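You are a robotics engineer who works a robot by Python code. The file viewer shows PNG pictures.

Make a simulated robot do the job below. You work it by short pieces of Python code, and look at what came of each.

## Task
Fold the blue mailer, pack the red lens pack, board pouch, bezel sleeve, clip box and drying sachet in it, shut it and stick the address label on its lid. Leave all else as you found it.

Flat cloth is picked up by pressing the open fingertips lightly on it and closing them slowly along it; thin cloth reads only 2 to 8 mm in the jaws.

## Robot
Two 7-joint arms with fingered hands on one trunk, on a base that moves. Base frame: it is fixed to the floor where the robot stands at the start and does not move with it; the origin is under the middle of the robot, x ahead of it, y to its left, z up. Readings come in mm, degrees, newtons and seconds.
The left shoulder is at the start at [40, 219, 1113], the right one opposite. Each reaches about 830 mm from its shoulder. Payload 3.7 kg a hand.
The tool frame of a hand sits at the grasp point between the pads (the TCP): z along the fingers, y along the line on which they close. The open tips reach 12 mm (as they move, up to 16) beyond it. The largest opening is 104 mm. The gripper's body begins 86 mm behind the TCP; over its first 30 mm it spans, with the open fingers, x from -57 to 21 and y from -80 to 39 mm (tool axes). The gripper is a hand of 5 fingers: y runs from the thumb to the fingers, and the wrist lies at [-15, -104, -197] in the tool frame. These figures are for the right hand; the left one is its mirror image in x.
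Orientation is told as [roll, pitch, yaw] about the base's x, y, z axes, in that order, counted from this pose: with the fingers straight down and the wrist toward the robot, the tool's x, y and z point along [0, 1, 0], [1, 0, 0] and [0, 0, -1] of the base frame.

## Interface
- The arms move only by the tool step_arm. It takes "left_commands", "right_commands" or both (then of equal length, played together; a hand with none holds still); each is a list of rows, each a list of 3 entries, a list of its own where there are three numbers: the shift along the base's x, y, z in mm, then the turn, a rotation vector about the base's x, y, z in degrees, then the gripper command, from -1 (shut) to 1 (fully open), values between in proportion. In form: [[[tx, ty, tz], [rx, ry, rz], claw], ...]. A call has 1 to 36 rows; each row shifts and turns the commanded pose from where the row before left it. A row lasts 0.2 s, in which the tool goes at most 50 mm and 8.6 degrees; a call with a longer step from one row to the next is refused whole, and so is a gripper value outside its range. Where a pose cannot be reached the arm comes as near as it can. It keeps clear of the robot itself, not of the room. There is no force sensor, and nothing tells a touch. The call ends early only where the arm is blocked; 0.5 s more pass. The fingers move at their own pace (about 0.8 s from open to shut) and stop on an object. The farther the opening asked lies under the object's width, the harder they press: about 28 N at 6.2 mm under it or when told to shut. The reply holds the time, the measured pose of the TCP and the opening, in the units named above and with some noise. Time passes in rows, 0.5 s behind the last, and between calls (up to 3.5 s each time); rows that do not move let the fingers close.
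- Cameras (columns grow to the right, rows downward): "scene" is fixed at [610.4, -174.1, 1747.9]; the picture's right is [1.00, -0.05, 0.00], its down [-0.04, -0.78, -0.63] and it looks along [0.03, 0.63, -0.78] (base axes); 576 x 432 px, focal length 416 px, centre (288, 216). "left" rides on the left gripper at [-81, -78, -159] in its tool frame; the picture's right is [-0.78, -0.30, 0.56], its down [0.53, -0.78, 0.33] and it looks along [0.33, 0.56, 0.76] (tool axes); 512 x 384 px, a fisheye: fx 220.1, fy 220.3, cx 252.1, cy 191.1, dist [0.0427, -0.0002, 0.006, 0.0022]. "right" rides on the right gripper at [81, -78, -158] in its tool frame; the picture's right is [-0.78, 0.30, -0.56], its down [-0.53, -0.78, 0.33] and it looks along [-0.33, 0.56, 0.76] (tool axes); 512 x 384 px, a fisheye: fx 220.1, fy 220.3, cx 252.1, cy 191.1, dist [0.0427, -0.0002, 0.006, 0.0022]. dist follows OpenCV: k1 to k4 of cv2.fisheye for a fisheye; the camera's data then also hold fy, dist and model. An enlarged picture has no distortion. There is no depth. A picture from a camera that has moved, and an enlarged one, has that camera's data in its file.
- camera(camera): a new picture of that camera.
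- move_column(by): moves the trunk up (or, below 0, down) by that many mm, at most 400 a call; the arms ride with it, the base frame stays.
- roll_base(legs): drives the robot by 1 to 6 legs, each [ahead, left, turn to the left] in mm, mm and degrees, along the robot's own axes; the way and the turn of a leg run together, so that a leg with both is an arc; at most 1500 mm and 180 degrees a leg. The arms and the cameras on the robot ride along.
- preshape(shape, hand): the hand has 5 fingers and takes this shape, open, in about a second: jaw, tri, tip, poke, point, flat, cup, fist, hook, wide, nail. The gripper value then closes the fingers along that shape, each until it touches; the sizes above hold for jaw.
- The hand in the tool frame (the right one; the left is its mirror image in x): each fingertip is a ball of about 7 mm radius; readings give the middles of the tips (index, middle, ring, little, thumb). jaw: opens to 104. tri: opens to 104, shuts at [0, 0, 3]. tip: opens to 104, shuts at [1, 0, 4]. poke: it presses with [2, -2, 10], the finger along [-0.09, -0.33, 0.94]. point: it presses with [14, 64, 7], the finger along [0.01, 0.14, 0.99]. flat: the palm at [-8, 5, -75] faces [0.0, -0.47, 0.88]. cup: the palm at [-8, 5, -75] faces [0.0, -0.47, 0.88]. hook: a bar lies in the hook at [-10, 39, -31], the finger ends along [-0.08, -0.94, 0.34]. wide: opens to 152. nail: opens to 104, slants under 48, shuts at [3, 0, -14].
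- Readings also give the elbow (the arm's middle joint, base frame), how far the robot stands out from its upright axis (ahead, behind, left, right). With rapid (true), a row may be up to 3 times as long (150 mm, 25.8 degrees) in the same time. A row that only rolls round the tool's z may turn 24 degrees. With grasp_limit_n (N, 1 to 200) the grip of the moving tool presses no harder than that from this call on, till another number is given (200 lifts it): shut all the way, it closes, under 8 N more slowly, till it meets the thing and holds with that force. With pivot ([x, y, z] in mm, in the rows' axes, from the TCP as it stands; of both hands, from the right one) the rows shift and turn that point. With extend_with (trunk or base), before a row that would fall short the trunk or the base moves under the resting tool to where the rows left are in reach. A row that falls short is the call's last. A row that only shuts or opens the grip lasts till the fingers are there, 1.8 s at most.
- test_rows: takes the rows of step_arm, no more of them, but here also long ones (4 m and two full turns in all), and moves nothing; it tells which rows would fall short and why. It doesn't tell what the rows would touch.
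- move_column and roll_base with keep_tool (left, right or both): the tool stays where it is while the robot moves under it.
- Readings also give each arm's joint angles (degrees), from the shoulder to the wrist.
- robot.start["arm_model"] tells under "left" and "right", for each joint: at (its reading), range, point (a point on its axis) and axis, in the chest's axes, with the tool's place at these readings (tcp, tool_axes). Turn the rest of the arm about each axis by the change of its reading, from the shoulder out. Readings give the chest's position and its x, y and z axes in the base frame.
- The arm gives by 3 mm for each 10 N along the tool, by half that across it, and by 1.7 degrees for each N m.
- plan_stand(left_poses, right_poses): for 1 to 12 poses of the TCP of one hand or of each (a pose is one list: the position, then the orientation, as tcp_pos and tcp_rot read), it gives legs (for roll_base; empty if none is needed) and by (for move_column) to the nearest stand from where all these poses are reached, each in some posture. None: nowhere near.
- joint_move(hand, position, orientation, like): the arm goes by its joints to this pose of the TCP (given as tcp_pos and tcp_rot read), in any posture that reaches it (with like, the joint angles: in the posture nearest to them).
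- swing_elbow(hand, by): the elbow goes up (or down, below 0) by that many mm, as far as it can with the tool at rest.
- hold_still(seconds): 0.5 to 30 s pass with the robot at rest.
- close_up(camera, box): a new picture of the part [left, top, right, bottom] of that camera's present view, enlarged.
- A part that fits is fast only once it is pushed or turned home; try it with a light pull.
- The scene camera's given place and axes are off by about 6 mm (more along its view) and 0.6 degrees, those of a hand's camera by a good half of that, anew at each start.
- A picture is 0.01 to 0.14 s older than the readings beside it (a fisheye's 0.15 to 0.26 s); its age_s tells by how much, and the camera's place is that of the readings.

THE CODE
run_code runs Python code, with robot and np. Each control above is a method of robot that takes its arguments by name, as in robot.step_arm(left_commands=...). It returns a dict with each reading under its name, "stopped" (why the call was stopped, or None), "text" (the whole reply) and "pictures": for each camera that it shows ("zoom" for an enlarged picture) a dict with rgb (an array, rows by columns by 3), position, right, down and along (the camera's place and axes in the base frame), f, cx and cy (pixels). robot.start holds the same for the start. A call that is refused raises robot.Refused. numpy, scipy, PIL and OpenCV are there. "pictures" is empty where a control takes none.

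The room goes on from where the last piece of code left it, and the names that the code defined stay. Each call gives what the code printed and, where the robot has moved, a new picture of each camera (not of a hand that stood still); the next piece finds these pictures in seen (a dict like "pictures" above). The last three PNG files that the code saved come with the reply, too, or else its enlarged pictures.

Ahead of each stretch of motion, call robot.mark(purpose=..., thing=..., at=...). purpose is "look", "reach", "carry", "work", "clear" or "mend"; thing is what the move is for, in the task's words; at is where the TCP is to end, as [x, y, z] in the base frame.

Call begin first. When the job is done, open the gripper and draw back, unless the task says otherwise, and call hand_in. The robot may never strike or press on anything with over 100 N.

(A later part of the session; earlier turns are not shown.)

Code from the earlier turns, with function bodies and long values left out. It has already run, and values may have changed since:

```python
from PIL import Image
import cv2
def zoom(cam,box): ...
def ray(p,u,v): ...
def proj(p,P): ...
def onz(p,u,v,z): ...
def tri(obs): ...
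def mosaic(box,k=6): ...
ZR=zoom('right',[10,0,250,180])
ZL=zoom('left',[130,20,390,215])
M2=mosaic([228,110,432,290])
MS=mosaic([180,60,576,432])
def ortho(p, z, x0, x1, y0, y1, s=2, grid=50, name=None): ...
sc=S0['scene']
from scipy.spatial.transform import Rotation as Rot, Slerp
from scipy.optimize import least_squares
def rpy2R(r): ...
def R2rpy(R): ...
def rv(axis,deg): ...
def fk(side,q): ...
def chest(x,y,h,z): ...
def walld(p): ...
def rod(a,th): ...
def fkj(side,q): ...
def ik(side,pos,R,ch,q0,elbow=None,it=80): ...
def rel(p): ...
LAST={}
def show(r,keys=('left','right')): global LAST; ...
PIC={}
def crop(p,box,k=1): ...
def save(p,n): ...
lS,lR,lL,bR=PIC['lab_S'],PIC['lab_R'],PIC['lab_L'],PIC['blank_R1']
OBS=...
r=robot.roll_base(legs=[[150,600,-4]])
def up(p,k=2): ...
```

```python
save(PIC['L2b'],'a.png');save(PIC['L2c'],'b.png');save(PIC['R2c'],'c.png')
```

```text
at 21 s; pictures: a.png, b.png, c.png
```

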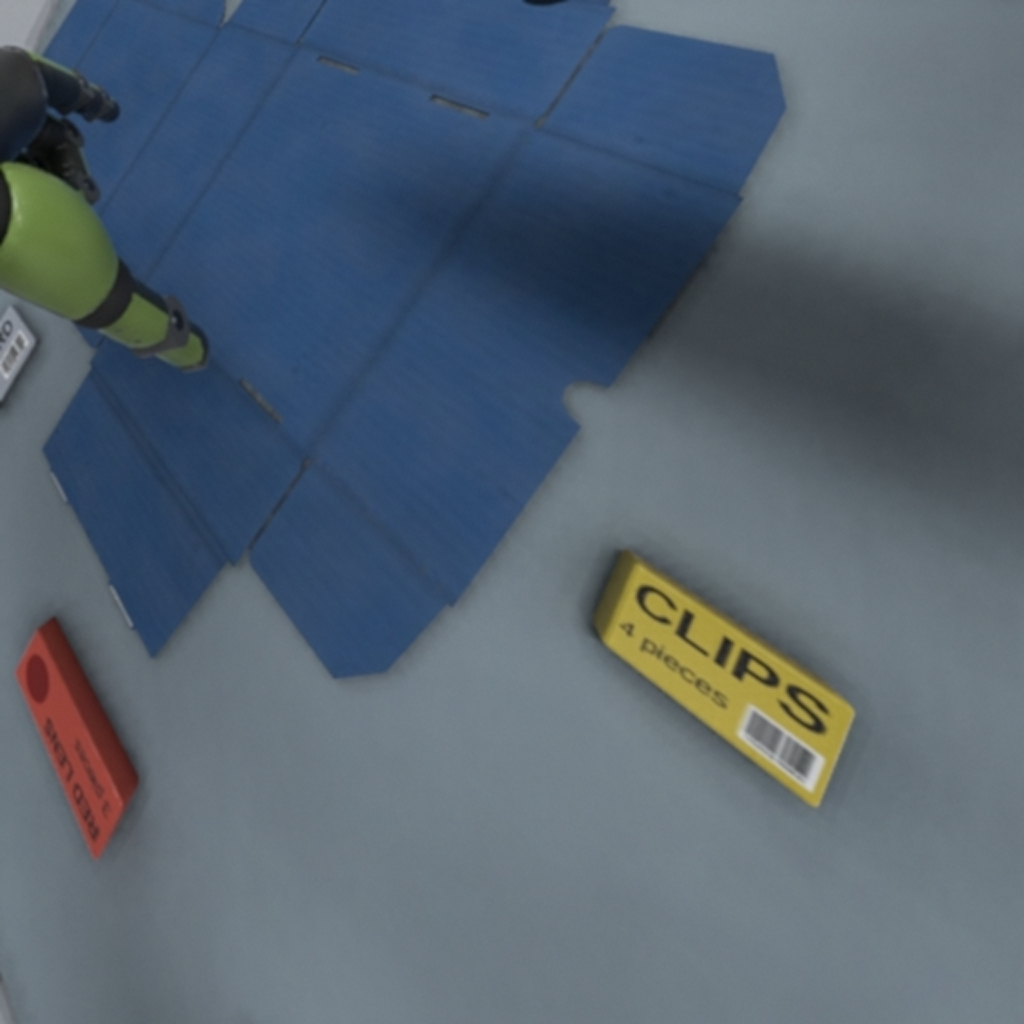

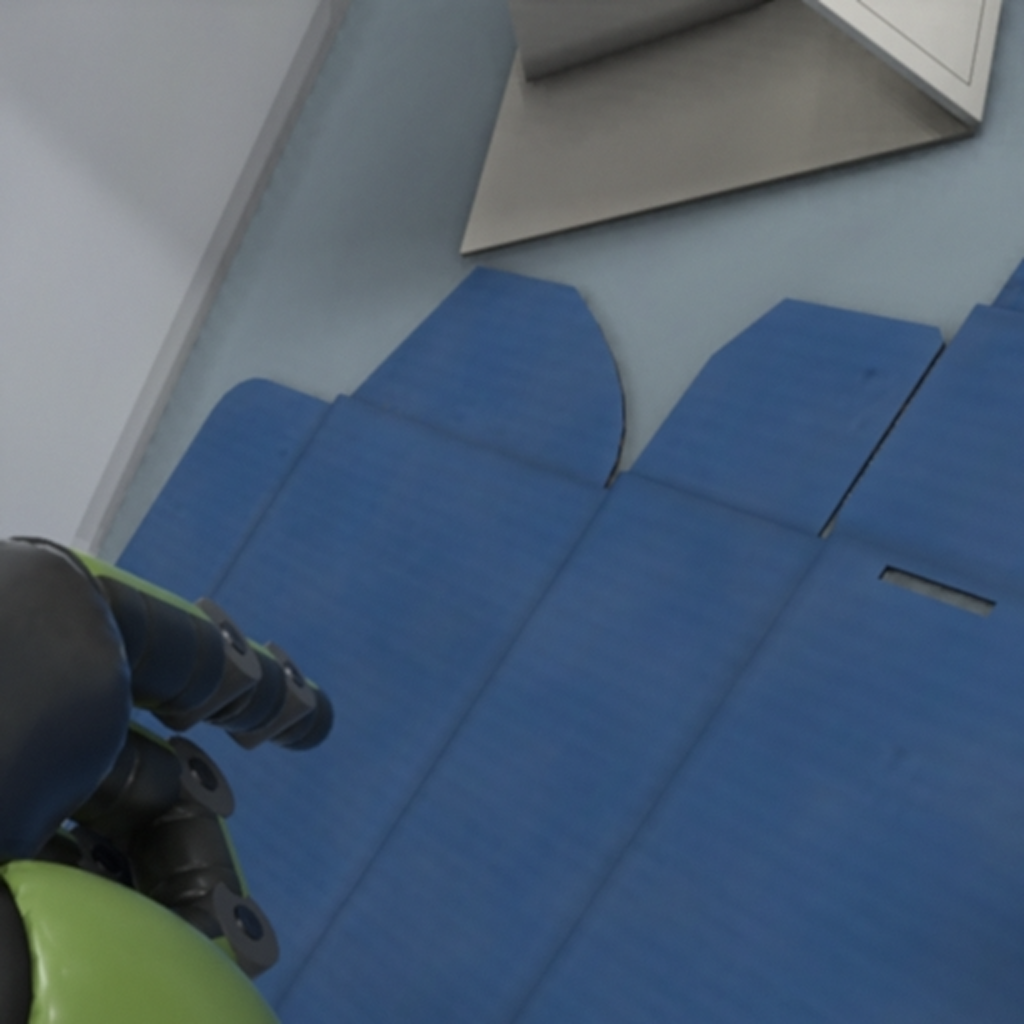

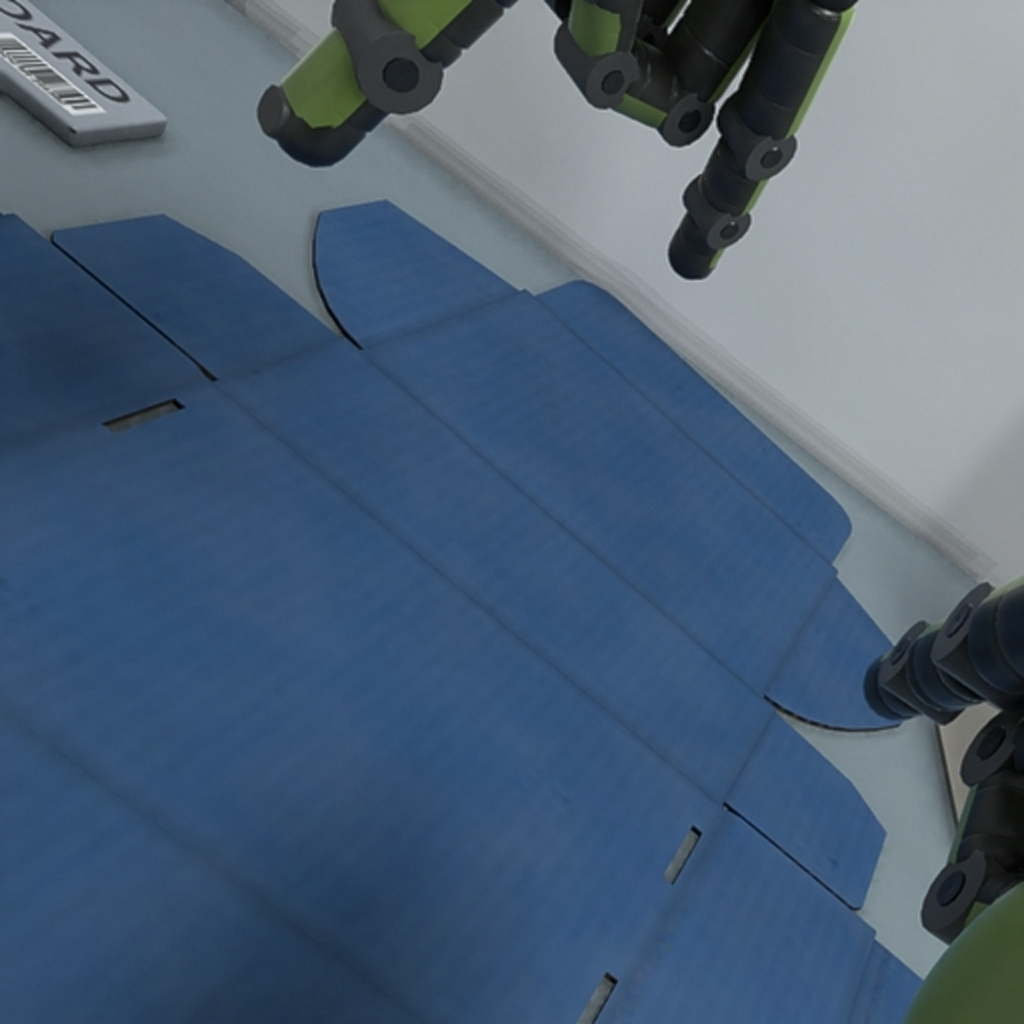

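```python
R2a,R2b,R2c,L2a,L2b,L2c=[PIC[k] for k in ('R2a','R2b','R2c','L2a','L2b','L2c')]
def add(k,*o):
    OBS.setdefault(k,[])
    for p,u,v in o:
        cam='scene' if np.allclose(p['position'],sc['position']) else ('right' if any(p is x for x in (R2a,R2b,R2c,ZR,bR,lR)) else 'left')
        OBS[k].append((cam,p,u,v))
add('innerL_front',(M2,263.5,86.5),(R2a,173,254),(L2b,153,657))
add('innerL_back',(R2a,567,263),(L2b,43,450))
add('outerL_front',(M2,252.5,186),(R2a,363,417),(L2b,235,566))
add('earFL',(M2,142.5,199),(R2a,151,471),(L2b,335,677))
add('earFL2',(M2,117.5,232),(R2a,170,540),(L2b,385,672))
add('fwL',(M2,105.5,294.5),(R2a,301,652),(L2b,453,606))
add('notchL',(M2,98.5,445),(R2a,616,859),(L2b,580,427))
add('notchR',(R2a,676,900),(L2b,609,388))
add('fwR',(M2,90,652),(R2b,283,733),(L2b,742,199),(L2a,761,894))
add('earFR2',(M2,97,735),(R2b,453,817),(L2b,786,105),(L2a,802,808))
add('earFR',(R2b,554,817),(L2b,774,54),(L2a,792,760))
add('innerR_front',(R2b,847,749),(L2a,705,602))
add('innerR_back',(L2a,463,594))
add('earBR',(R2b,758,197),(L2c,786,299),(R2c,886,833),(L2a,334,673))
add('outerR_back',(M2,610,782),(R2b,748,291),(L2c,976,305),(R2c,875,932),(ZR,637/2,552/2))
add('earBL',(M2,651,187),(R2a,797,373),(R2c,163,214))
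add('lidflapL',(M2,908,195),(R2a,928,364),(R2c,386,200),(ZR,328/2,71/2))
add('lidflapL2',(M2,810,197),(R2a,890,371),(R2c,319,212))
add('lidL',(M2,990,282.5),(R2c,525,290))
add('lidR',(R2c,838,571),(L2c,340,395))
add('cardTL',(M2,1137,343),(ZL,167/2,277/2),(L2a,81,373))
add('lab_FL',(L2a,873,194))
CAL={c:np.zeros(6) for c in ('scene','left','right')}
def corr(p,c):
    B=np.array([p['right'],p['down'],p['along']]).T
    u,_,vt=np.linalg.svd(B); B=u@vt
    B2=B@Rot.from_rotvec(np.radians(c[3:6])).as_matrix()
    q=dict(p); q['position']=np.array(p['position'])+B@c[:3]; q['right'],q['down'],q['along']=B2.T
    return q
def bundle(extra=None):
    names=list(OBS); cams=['scene','left','right']
    st={}
    for k in names:
        for c,p,u,v in OBS[k]:
            if c!='scene': st.setdefault((c,tuple(np.round(np.array(p['position'])/8))),len(st))
    X0=np.array([tri([a[1:] for a in OBS[k]])[0] for k in names])
    n=len(names); ns=len(st)
    def f(x,verbose=False):
        cal=x[:18].reshape(3,6); so=x[18:18+6*ns].reshape(ns,6); X=x[18+6*ns:-1].reshape(n,3); zt=x[-1]
        e=[cal[0]/[4,4,7,.4,.4,.4],cal[1]/[2.5,2.5,3,.25,.25,.25],cal[2]/[2.5,2.5,3,.25,.25,.25],(so/[.5,.5,.5,.08,.08,.08]).ravel()]
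        for i,k in enumerate(names):
            rr=[]
            for c,p,u,v in OBS[k]:
                cc=cal[cams.index(c)]+(so[st[(c,tuple(np.round(np.array(p['position'])/8)))]] if c!='scene' else 0)
                d=proj(corr(p,cc),X[i])-[u,v]; e.append(d/1.2); rr.append(np.round(d,1).tolist())
            if verbose: print(k,X[i],rr)
            if not(k.startswith('lab') or k.startswith('card') or k.startswith('x_')): e.append([(X[i,2]-zt)/0.3])
        if extra: e.append(extra(cal,dict(zip(names,X)),zt))
        return np.concatenate(e)
    s=least_squares(f,np.concatenate([np.zeros(18+6*ns),X0.ravel(),[861]]),loss='soft_l1',x_scale='jac')
    f(s.x,True); cal=s.x[:18].reshape(3,6)
    cov=np.linalg.inv(s.jac.T@s.jac)
    for c,v in zip(cams,cal): CAL[c]=v; print(c,np.round(v,2).tolist())
    print('z',s.x[-1],'+-',np.sqrt(cov[-1,-1]))
    return dict(zip(names,s.x[18+6*ns:-1].reshape(n,3)))
PT=bundle()
```

```text
lab_NL [520.3 196.  924.9] [[-0.2, 0.3], [1.1, 0.8], [0.7, 0.1], [-0.3, 0.7], [-5.5, 10.0]]
lab_NR [524.4 120.2 924.9] [[0.2, 0.0], [-1.5, -0.7], [2.0, 0.1], [0.4, -0.4], [0.6, -0.2]]
lab_FL [634.  201.6 925.9] [[-0.3, -0.1], [-0.1, 0.1], [0.5, 0.4], [0.0, -0.4], [-0.7, -0.2]]
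lab_FR [638.1 125.7 926.2] [[0.1, -0.2], [-0.3, -0.2], [0.2, 1.4], [-0.7, -0.8], [1.1, -0.4]]
innerR_front [604.  378.4 851.9] [[0.6, -0.3], [-0.1, 0.3], [0.2, 0.2], [1.4, 0.3], [-0.6, 0.3], [0.3, -0.2]]
innerR_back [744.5 375.2 851.9] [[-0.3, 0.5], [-0.4, -0.2], [-0.6, -0.8], [-0.0, 0.4], [-0.6, 0.4], [-1.2, -0.1]]
earFR [539.6 471.3 852. ] [[-0.6, 0.5], [-0.5, 0.0], [0.4, -0.0], [-0.3, 0.2], [-0.1, -0.2], [-0.8, -0.1]]
earBR [812.9 465.8 852. ] [[0.6, -0.1], [0.4, -0.0], [0.2, -0.7], [0.5, 0.8], [-0.1, -0.3], [0.2, 0.6], [-0.3, 0.3], [1.1, -0.3]]
notchR [525.3 650.2 851.9] [[-0.2, 0.6], [0.8, 0.1], [-1.0, -0.3], [0.1, -0.5]]
innerL_back [756.5 937.9 851.9] [[0.5, 0.5], [-0.6, -0.1], [-1.0, 0.3], [-0.4, -1.6]]
cardBL [784.1 399.3 854.4] [[0.1, 0.2], [-0.2, 0.6], [-0.1, 0.9], [0.2, -0.6]]
innerL_front [615.2 940.8 851.9] [[0.6, 0.7], [0.1, -0.1], [0.1, 0.8]]
outerL_front [606.1 859.  851.8] [[-0.9, -0.6], [0.2, 0.3], [-0.6, -0.1]]
earFL [547.4 850.7 851.9] [[0.0, 0.8], [-0.1, 0.3], [-1.0, 0.3]]
earFL2 [534.2 826.3 851.8] [[0.0, -0.3], [-0.3, -0.6], [1.1, -1.4]]
fwL [527.9 779.  851.8] [[-0.9, -0.2], [0.5, -0.4], [0.1, 0.5]]
notchL [526.1 672.9 851.8] [[0.0, -0.6], [-0.3, 0.1], [0.2, -0.8]]
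fwR [523.5 543.6 851.6] [[-0.5, -0.7], [-0.1, -0.9], [0.3, -1.2], [0.8, -0.1]]
earFR2 [527.8 496.  851.8] [[0.3, -1.1], [3.9, 0.8], [-0.5, 1.7], [-0.0, 1.1]]
outerR_back [754.  457.4 851.8] [[1.2, -0.5], [0.0, 0.1], [0.7, 0.3], [0.4, -0.2], [-0.4, -0.2]]
earBL [820.7 845.3 851.9] [[0.2, 0.1], [-0.3, -1.3], [-0.0, 0.7]]
lidflapL [957.3 831.2 851.8] [[0.2, 0.1], [0.8, -0.7], [-0.2, 0.5], [-0.8, -0.1]]
lidflapL2 [904.4 832.5 851.8] [[-0.2, 0.3], [-0.5, -0.9], [0.5, -0.0]]
lidL [986.8 762.  851.8] [[-0.2, -0.3], [0.4, -0.1]]
lidR [983.  542.1 851.9] [[-0.5, -0.0], [0.0, -0.3]]
cardTL [ 923.3  454.1 1114.9] [[0.0, 0.3], [-0.3, 1.4], [-0.4, -0.2]]
scene [2.68, -3.04, -0.2, -0.4, -0.03, 0.29]
left [0.49, -0.96, 0.7, -0.25, -0.37, -0.34]
right [-0.48, 3.0, 1.93, -0.2, -0.44, -0.16]
z 851.859471772198 +- 1.9756765156200413
at 21 s; pictures: none, as the robot has not moved
```

```python
def cz(cam,box,k=2):
    return up(corr(zoom(cam,box),CAL[cam]),k) if k!=1 else corr(zoom(cam,box),CAL[cam])
ZB=851.9
Mc=corr(MS,CAL['scene'])
a=PT['fwL']-PT['fwR']; b=PT['innerL_front']-PT['innerR_front']; c=PT['innerL_back']-PT['innerR_back']
print([np.degrees(np.arctan2(-v[0],v[1])) for v in (a,b,c)])
BH=-1.18
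BC=(PT['innerL_front']+PT['innerR_front']+PT['innerL_back']+PT['innerR_back'])/4; print(BC)
class Box:
    def __init__(s,c,h): s.c=np.array([c[0],c[1],c[2]],float); s.h=h; s.R=rv([0,0,1],h)
    def w(s,P): return np.asarray(P,float)@s.R.T+s.c
    def l(s,P): return (np.asarray(P,float)-s.c)@s.R
B=Box([BC[0],BC[1],ZB],BH)
for k,v in PT.items(): print(k,B.l(v))
def orthoB(p,B,z,x0,x1,y0,y1,s=3,grid=20,name=None):
    xs=x1-(np.arange(int((x1-x0)*s))+.5)/s; ys=y1-(np.arange(int((y1-y0)*s))+.5)/s
    X,Y=np.meshgrid(xs,ys,indexing='ij')
    uv=proj(p,B.w(np.stack([X,Y,np.full_like(X,z)],-1))).astype(np.float32)
    im=cv2.remap(p['rgb'],uv[...,0]-0.5,uv[...,1]-0.5,cv2.INTER_LINEAR)
    ov=im.copy()
    for x in np.arange(np.ceil(x0/grid)*grid,x1,grid):
        r=int(round((x1-x)*s)); cv2.line(ov,(0,r),(im.shape[1],r),(255,255,0),1)
        for t in (im,ov): cv2.putText(t,str(int(x)),(2,r-2),0,0.45,(255,0,0),1)
    for y in np.arange(np.ceil(y0/grid)*grid,y1,grid):
        c=int(round((y1-y)*s)); cv2.line(ov,(c,0),(c,im.shape[0]),(255,255,0),1)
        for t in (im,ov): cv2.putText(t,str(int(y)),(c+2,12),0,0.45,(255,0,0),1)
    im=cv2.addWeighted(im,0.82,ov,0.18,0)
    if name: Image.fromarray(im).save(name)
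    return im
_=orthoB(Mc,B,0,-170,390,-300,300,s=3,name='o.png')
```

```text
[np.float64(-1.0659830628789424), np.float64(-1.1422176346026667), np.float64(-1.2270654372624978)]
[680.  658.1 851.9]
lab_NL [-150.2 -465.3   73. ]
lab_NR [-144.6 -541.    73. ]
lab_FL [ -36.6 -457.3   74. ]
lab_FR [ -30.9 -533.1   74.3]
innerR_front [ -70.3 -281.2    0. ]
innerR_back [  70.2 -281.5    0. ]
earFR [-136.6 -189.6    0.1]
earBR [ 136.8 -189.5    0.1]
notchR [-154.5  -11.1    0. ]
innerL_back [ 70.7 281.4   0. ]
cardBL [ 109.4 -256.5    2.5]
innerL_front [-70.7 281.3  -0. ]
outerL_front [-78.1 199.4  -0.1]
earFL [-136.5  189.8    0. ]
earFL2 [-149.2  165.2   -0.1]
fwL [-154.6  117.8   -0.1]
notchL [-154.2   11.6   -0.1]
fwR [-154.1 -117.7   -0.3]
earFR2 [-148.9 -165.1   -0.1]
outerR_back [  78.1 -199.1   -0.1]
earBL [136.7 190.1  -0. ]
lidflapL [273.6 178.8  -0.1]
lidflapL2 [220.7 179.   -0.1]
lidL [304.5 110.3  -0.1]
lidR [ 305.3 -109.7   -0. ]
cardTL [ 247.5 -199.   263. ]
at 21 s; pictures: o.png
```

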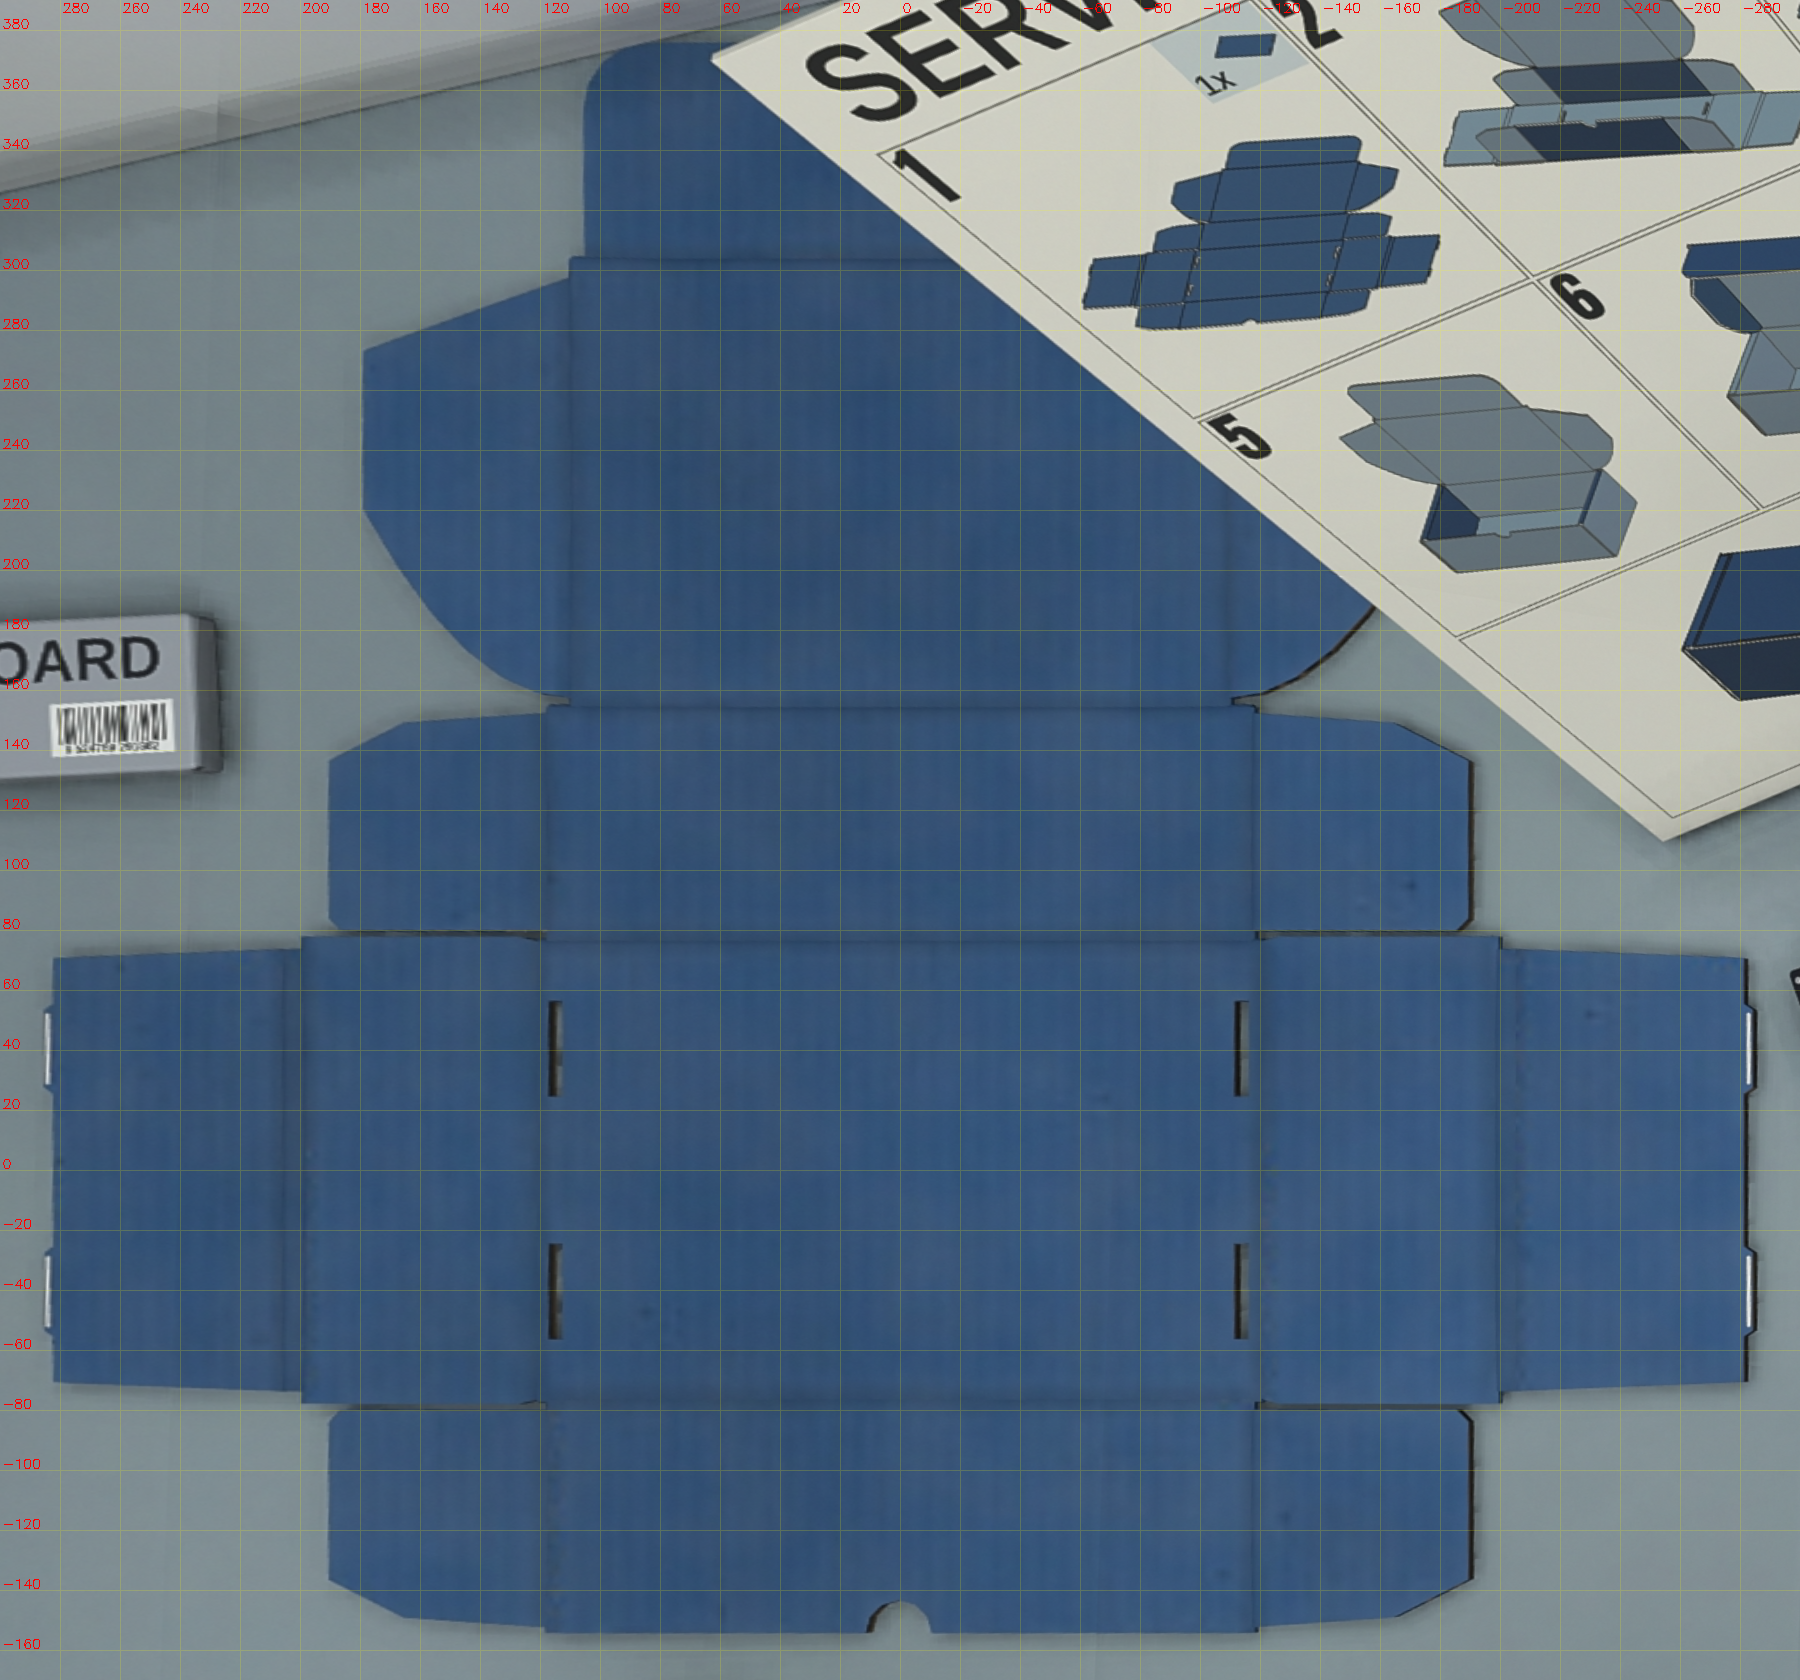

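```python
CMD={}
def sync(r=None,sides=('left','right')):
    r=r or LAST
    for s in sides:
        g=CMD[s][2] if s in CMD else 1.0
        CMD[s]=[np.array(r[s+'_tcp_pos'],float),rpy2R(r[s+'_tcp_rot']),g]
def G(mm): return float(np.clip(mm/52-1,-1,1))
def RB(r): return B.R@rpy2R(r)
def dense(side,wps,step=30,rstep=6):
    # wps: list of (pos,R,g[,nrows]) -> list of poses, one a row
    p,R,g=CMD[side]; out=[]
    for w in wps:
        p2=p if w[0] is None else np.array(w[0],float); R2=R if w[1] is None else w[1]; g2=g if w[2] is None else w[2]
        rvv=Rot.from_matrix(R2@R.T).as_rotvec()
        n=max(1,int(np.ceil(max(np.linalg.norm(p2-p)/step,np.degrees(np.linalg.norm(rvv))/rstep)-1e-6)))
        if len(w)>3: n=max(w[3],int(np.ceil(max(np.linalg.norm(p2-p)/48,np.degrees(np.linalg.norm(rvv))/8.4))))
        for i in range(1,n+1):
            t=i/n; out.append((p+(p2-p)*t,Rot.from_rotvec(rvv*t).as_matrix()@R,g+(g2-g)*t))
        p,R,g=p2,R2,g2
    return out
def torows(side,poses):
    p,R,g=CMD[side]; rows=[]
    for p2,R2,g2 in poses:
        rows.append([(p2-p).tolist(),np.degrees(Rot.from_matrix(R2@R.T).as_rotvec()).tolist(),float(g2)]); p,R=p2,R2
    return rows
def go(left=None,right=None,test=False,quiet=False,step=30,rstep=6,**kw):
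    P={s:dense(s,w,step,rstep) for s,w in (('left',left),('right',right)) if w}
    n=max(len(v) for v in P.values())
    for s in P: P[s]+=[P[s][-1]]*(n-len(P[s]))
    if test:
        r=robot.test_rows(**{s+'_commands':torows(s,P[s][:36]) for s in P}); print(n,r['text']); return r
    for i in range(0,n,36):
        r=robot.step_arm(**{s+'_commands':torows(s,P[s][i:i+36]) for s in P},**kw)
        for s in P: CMD[s]=list(P[s][i:i+36][-1])
        if r.get('stopped'): break
    global LAST; LAST=r
    if not quiet or r.get('stopped'):
        show(r,tuple(P))
        for s in P: print('  err',s,np.array(r[s+'_tcp_pos'])-CMD[s][0],np.degrees(Rot.from_matrix(rpy2R(r[s+'_tcp_rot'])@CMD[s][1].T).as_rotvec()),'box',B.l(r[s+'_tcp_pos']),'wall elbow',round(walld(r['left_elbow'])))
    return r
def tips(side,r=None):
    r=r or LAST
    return np.array(r[side+'_tcp_pos'])+np.array(r[side+'_fingertips'])@rpy2R(r[side+'_tcp_rot']).T
sync()
wl=[(B.w([42,55,30]),RB([0,0,-45]),G(36),8)]
wr=[(B.w([-143,-70,35]),RB([0,-20,0]),G(42),8)]
go(wl,wr,test=True)
robot.mark(purpose='reach',thing='blue mailer',at=wl[0][0].tolist())
r=go(wl,wr); print(r['left_fingertips'],r['right_fingertips'])
```

```text
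8 every row is in reach
left fingertips at the last pose, as now bent (base frame): [[763.0, 673.0, 880.0], [727.0, 724.0, 929.0], [736.0, 737.0, 937.0], [743.0, 746.0, 943.0], [681.0, 758.0, 880.0]]
right fingertips at the last pose, as now bent (base frame): [[592.0, 593.0, 905.0], [516.0, 584.0, 929.0], [510.0, 568.0, 936.0], [507.0, 557.0, 942.0], [481.0, 594.0, 864.0]]
left tcp [723.2, 716.2, 881.1] [0.0, 0.1, -46.2] op 38.0 q [48, 40, -47, 95, 61, -67, -3] elb [442, 986, 1020] tips [-2.0, 23.0, -15.0] [-1.0, -25.3, -15.5]
right tcp [537.0, 592.5, 886.2] [-0.2, -19.9, -0.8] op 39.2 q [46, 14, -89, 128, -12, -111, 83] elb [420, 300, 966] tips [1.4, 24.3, -14.2] [0.9, -26.5, -15.4]
base [173.2, 591.1, -4.6] chest [178.1, 592.9, 1181.9] t 25.5
  err left [ 0.1  4.  -0.8] [ 0.1  0.1 -0. ] box [42.  59.  29.2] wall elbow 155
  err right [ 1.4  1.5 -0.7] [-0.2  0.1  0.3] box [-141.6  -68.5   34.3] wall elbow 155
[[-2.0, 23.0, -15.0], [9.4, -4.0, -48.7], [25.7, -7.4, -55.9], [35.9, -8.0, -62.4], [-1.0, -25.3, -15.5]] [[1.4, 24.3, -14.2], [-8.6, -3.7, -47.5], [-25.8, -7.1, -56.4], [-36.2, -7.8, -63.6], [0.9, -26.5, -15.4]]
at 26 s; pictures: scene, right, left
```

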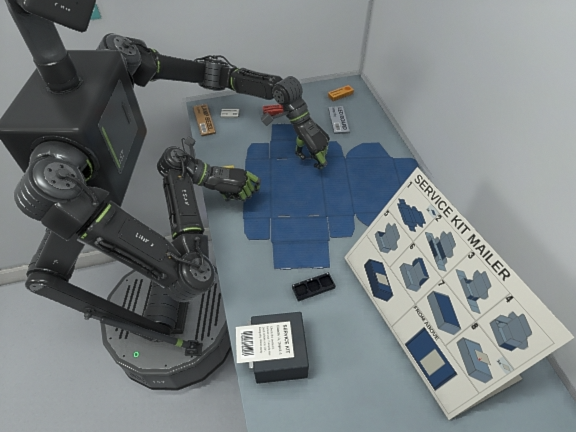

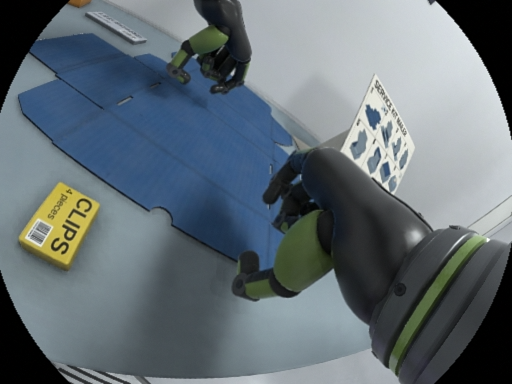

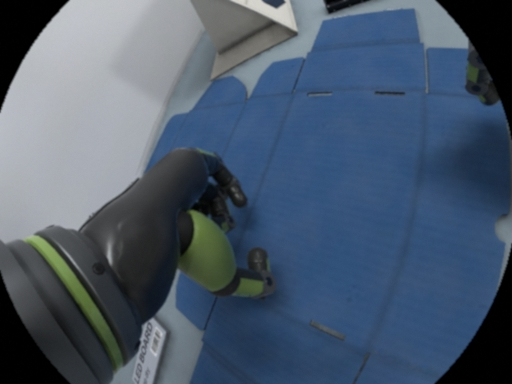

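```python
PIC['n1']=cz('right',[160,35,260,110]); save(PIC['n1'],'a.png')
PIC['n2']=cz('right',[215,230,305,320]); save(PIC['n2'],'b.png')
PIC['n3']=cz('scene',[205,160,275,215]); save(PIC['n3'],'c.png')
for k in ('n1','n2','n3'):
    print(k,proj(PIC[k],tips('left')[[0,4]]),proj(PIC[k],tips('right')[[0,4]]))
```

```text
n1 [[582.1 753.2]
 [326.6 633.5]] [[1058.7 1759.3]
 [ 920.7 2211.4]]
n2 [[   -1.8 -1434.2]
 [ -299.3 -1573.6]] [[ 553.  -263. ]
 [ 392.2  263.3]]
n3 [[1768.2   68.5]
 [1577.9  -59. ]] [[779.2 484.5]
 [510.3 557.2]]
at 26 s; pictures: a.png, b.png, c.png
```

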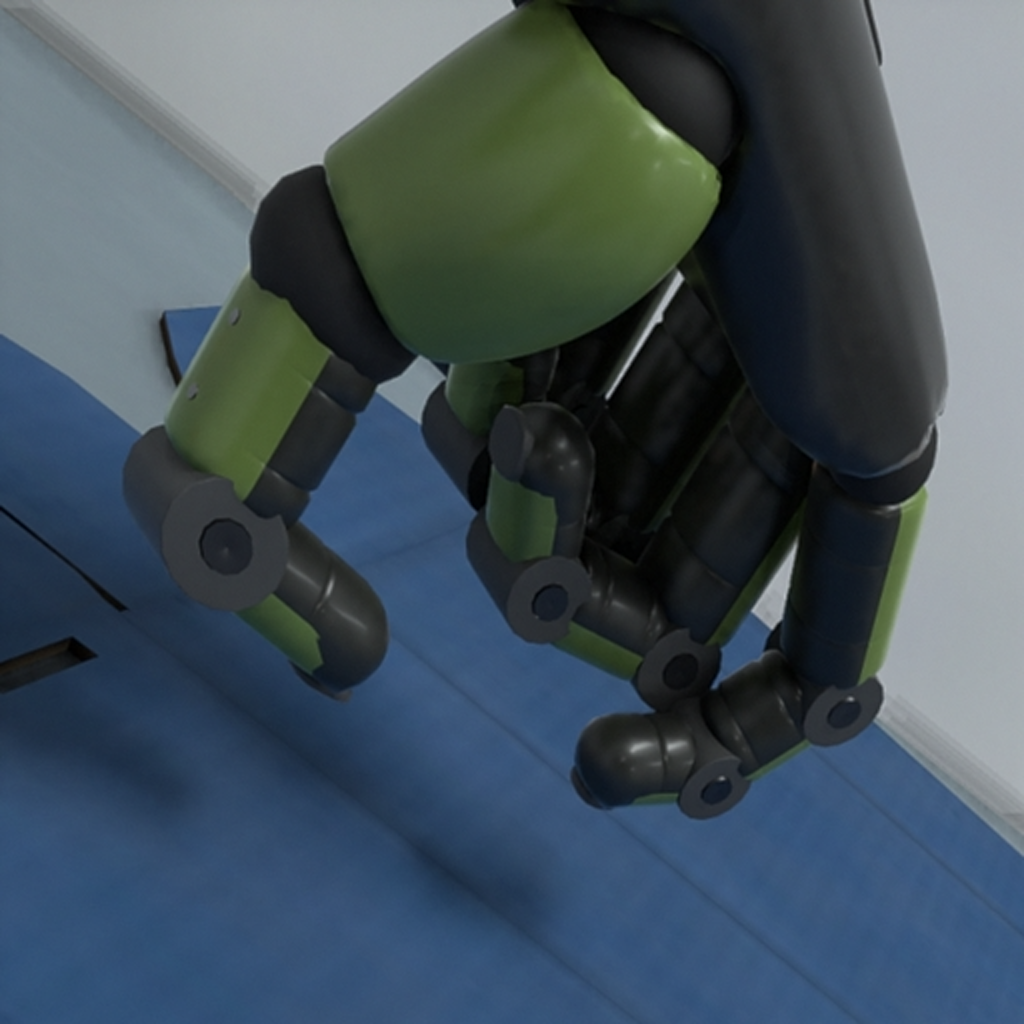

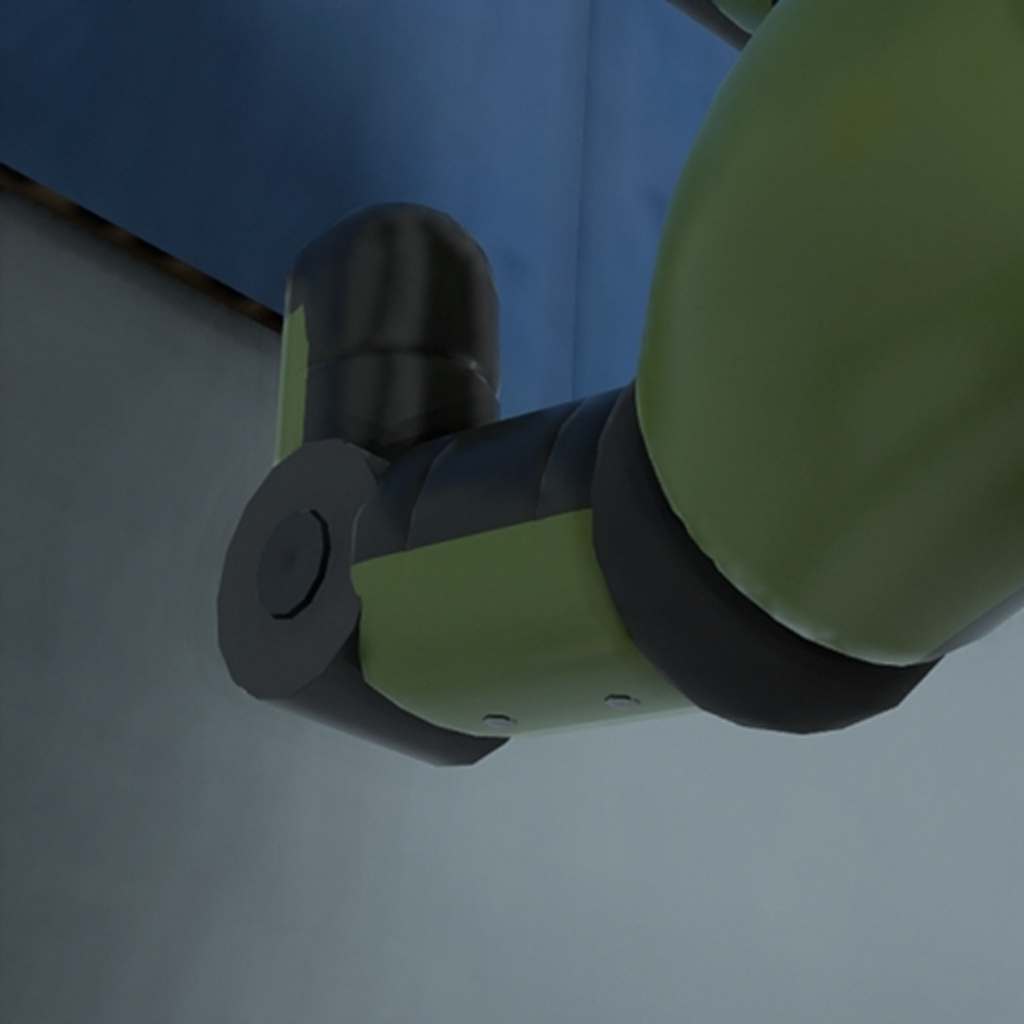

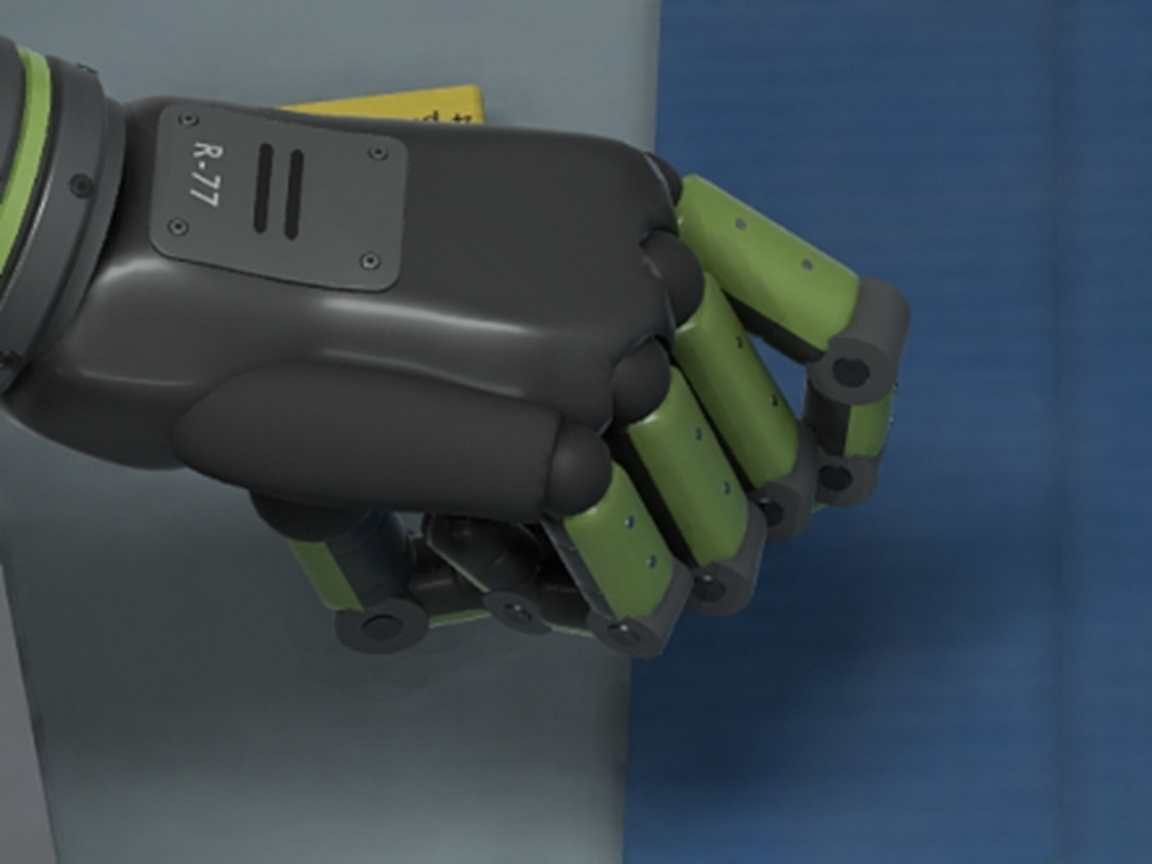

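```python
def intool(p,u,v,side,x,r=None):
    r=r or LAST
    o,d=ray(p,u,v); R=rpy2R(r[side+'_tcp_rot']); o=R.T@(o-np.array(r[side+'_tcp_pos'])); d=R.T@d
    return o+d*(x-o[0])/d[0]
n1,n2=PIC['n1'],PIC['n2']
print('L thumb IP',intool(n1,226,545,'left',-10),'nail tip',intool(n1,349,697,'left',-1),intool(n1,349,697,'left',-4),'nail root',intool(n1,296,668,'left',-3),'ball',intool(n1,335,637,'left',-1))
print('L thumb MP',intool(n1,335,275,'left',-1))
print('L index DIP',intool(n1,716,790,'left',-11),'PIP',intool(n1,843,713,'left',-14),'MCP',intool(n1,875,460,'left',-9),'nail',intool(n1,573,772,'left',-2),intool(n1,606,807,'left',-4),'ball',intool(n1,620,760,'left',-2))
print('L middle DIP',intool(n1,549,601,'left',2),'PIP',intool(n1,680,671,'left',2))
print('R thumb IP',intool(n2,293,562,'right',10), 'ball',intool(n2,392,305,'right',1))
```

```text
L thumb IP [-10.  -48.8 -24.9] nail tip [ -1.  -17.6  -7.9] [ -4.  -19.6  -9.3] nail root [ -3.  -28.3  -9.8] ball [ -1.  -23.9 -15.5]
L thumb MP [ -1.  -45.5 -58.1]
L index DIP [-11.   43.  -22.6] PIP [-14.   53.8 -45.1] MCP [ -9.   34.4 -78.7] nail [ -2.   23.4 -11.4] [-4.  31.4 -8.9] ball [ -2.   30.3 -16.6]
L middle DIP [  2.    6.2 -33.3] PIP [  2.   34.3 -33. ]
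R thumb IP [ 10.  -52.5 -31.7] ball [  1.  -30.1 -17.6]
at 26 s; pictures: none, as the robot has not moved
```

```python
sync()
def at(pw,R,pt): return np.asarray(pw,float)-R@np.asarray(pt,float)
Rs=RB([0,-10,0]); TH=np.array([0.9,-29.5,-15.4])
wl=[(B.w([42,55,-3]),RB([0,0,-45]),None,4)]
wr=[(at(B.w([-154.3-14,-85,-2+8+5]),Rs,TH),Rs,G(47),4)]
robot.mark(purpose='reach',thing='blue mailer',at=wr[0][0].tolist())
r=go(wl,wr); print(B.l(tips('left')[[0,4]]),B.l(tips('right')[[0,4]]))
PIC['t1']=cz('right',[170,60,270,140]); save(PIC['t1'],'a.png')
PIC['t2']=cz('right',[205,220,305,320]); save(PIC['t2'],'b.png')
PIC['t3']=cz('left',[410,30,510,130]); save(PIC['t3'],'c.png')
```

```text
left tcp [723.1, 711.3, 848.9] [-0.2, 0.1, -46.1] op 36.4 q [45, 39, -48, 93, 59, -63, -4] elb [434, 983, 1011] tips [-1.4, 24.9, -14.2] [-0.9, -25.0, -14.8]
right tcp [540.4, 575.5, 853.6] [0.0, -10.1, -1.5] op 46.3 q [44, 18, -83, 125, -2, -105, 82] elb [404, 279, 960] tips [0.6, 29.9, -13.8] [1.1, -30.4, -14.8]
base [173.2, 591.1, -4.6] chest [178.1, 593.0, 1181.9] t 26.8
  err left [-0.  -0.9  0. ] [-0.1  0.2  0.1] box [42.  54.1 -3. ] wall elbow 156
  err right [-1.3  0.5  0.7] [-0.  -0.1 -0.3] box [-137.9  -85.4    1.7] wall elbow 156
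[[58.7 35.5 11.2]
 [23.7 71.1 11.8]] [[-110.9  -85.    20.5]
 [-170.4  -84.1   10.9]]
at 27 s; pictures: scene, right, left, a.png, b.png, c.png
```

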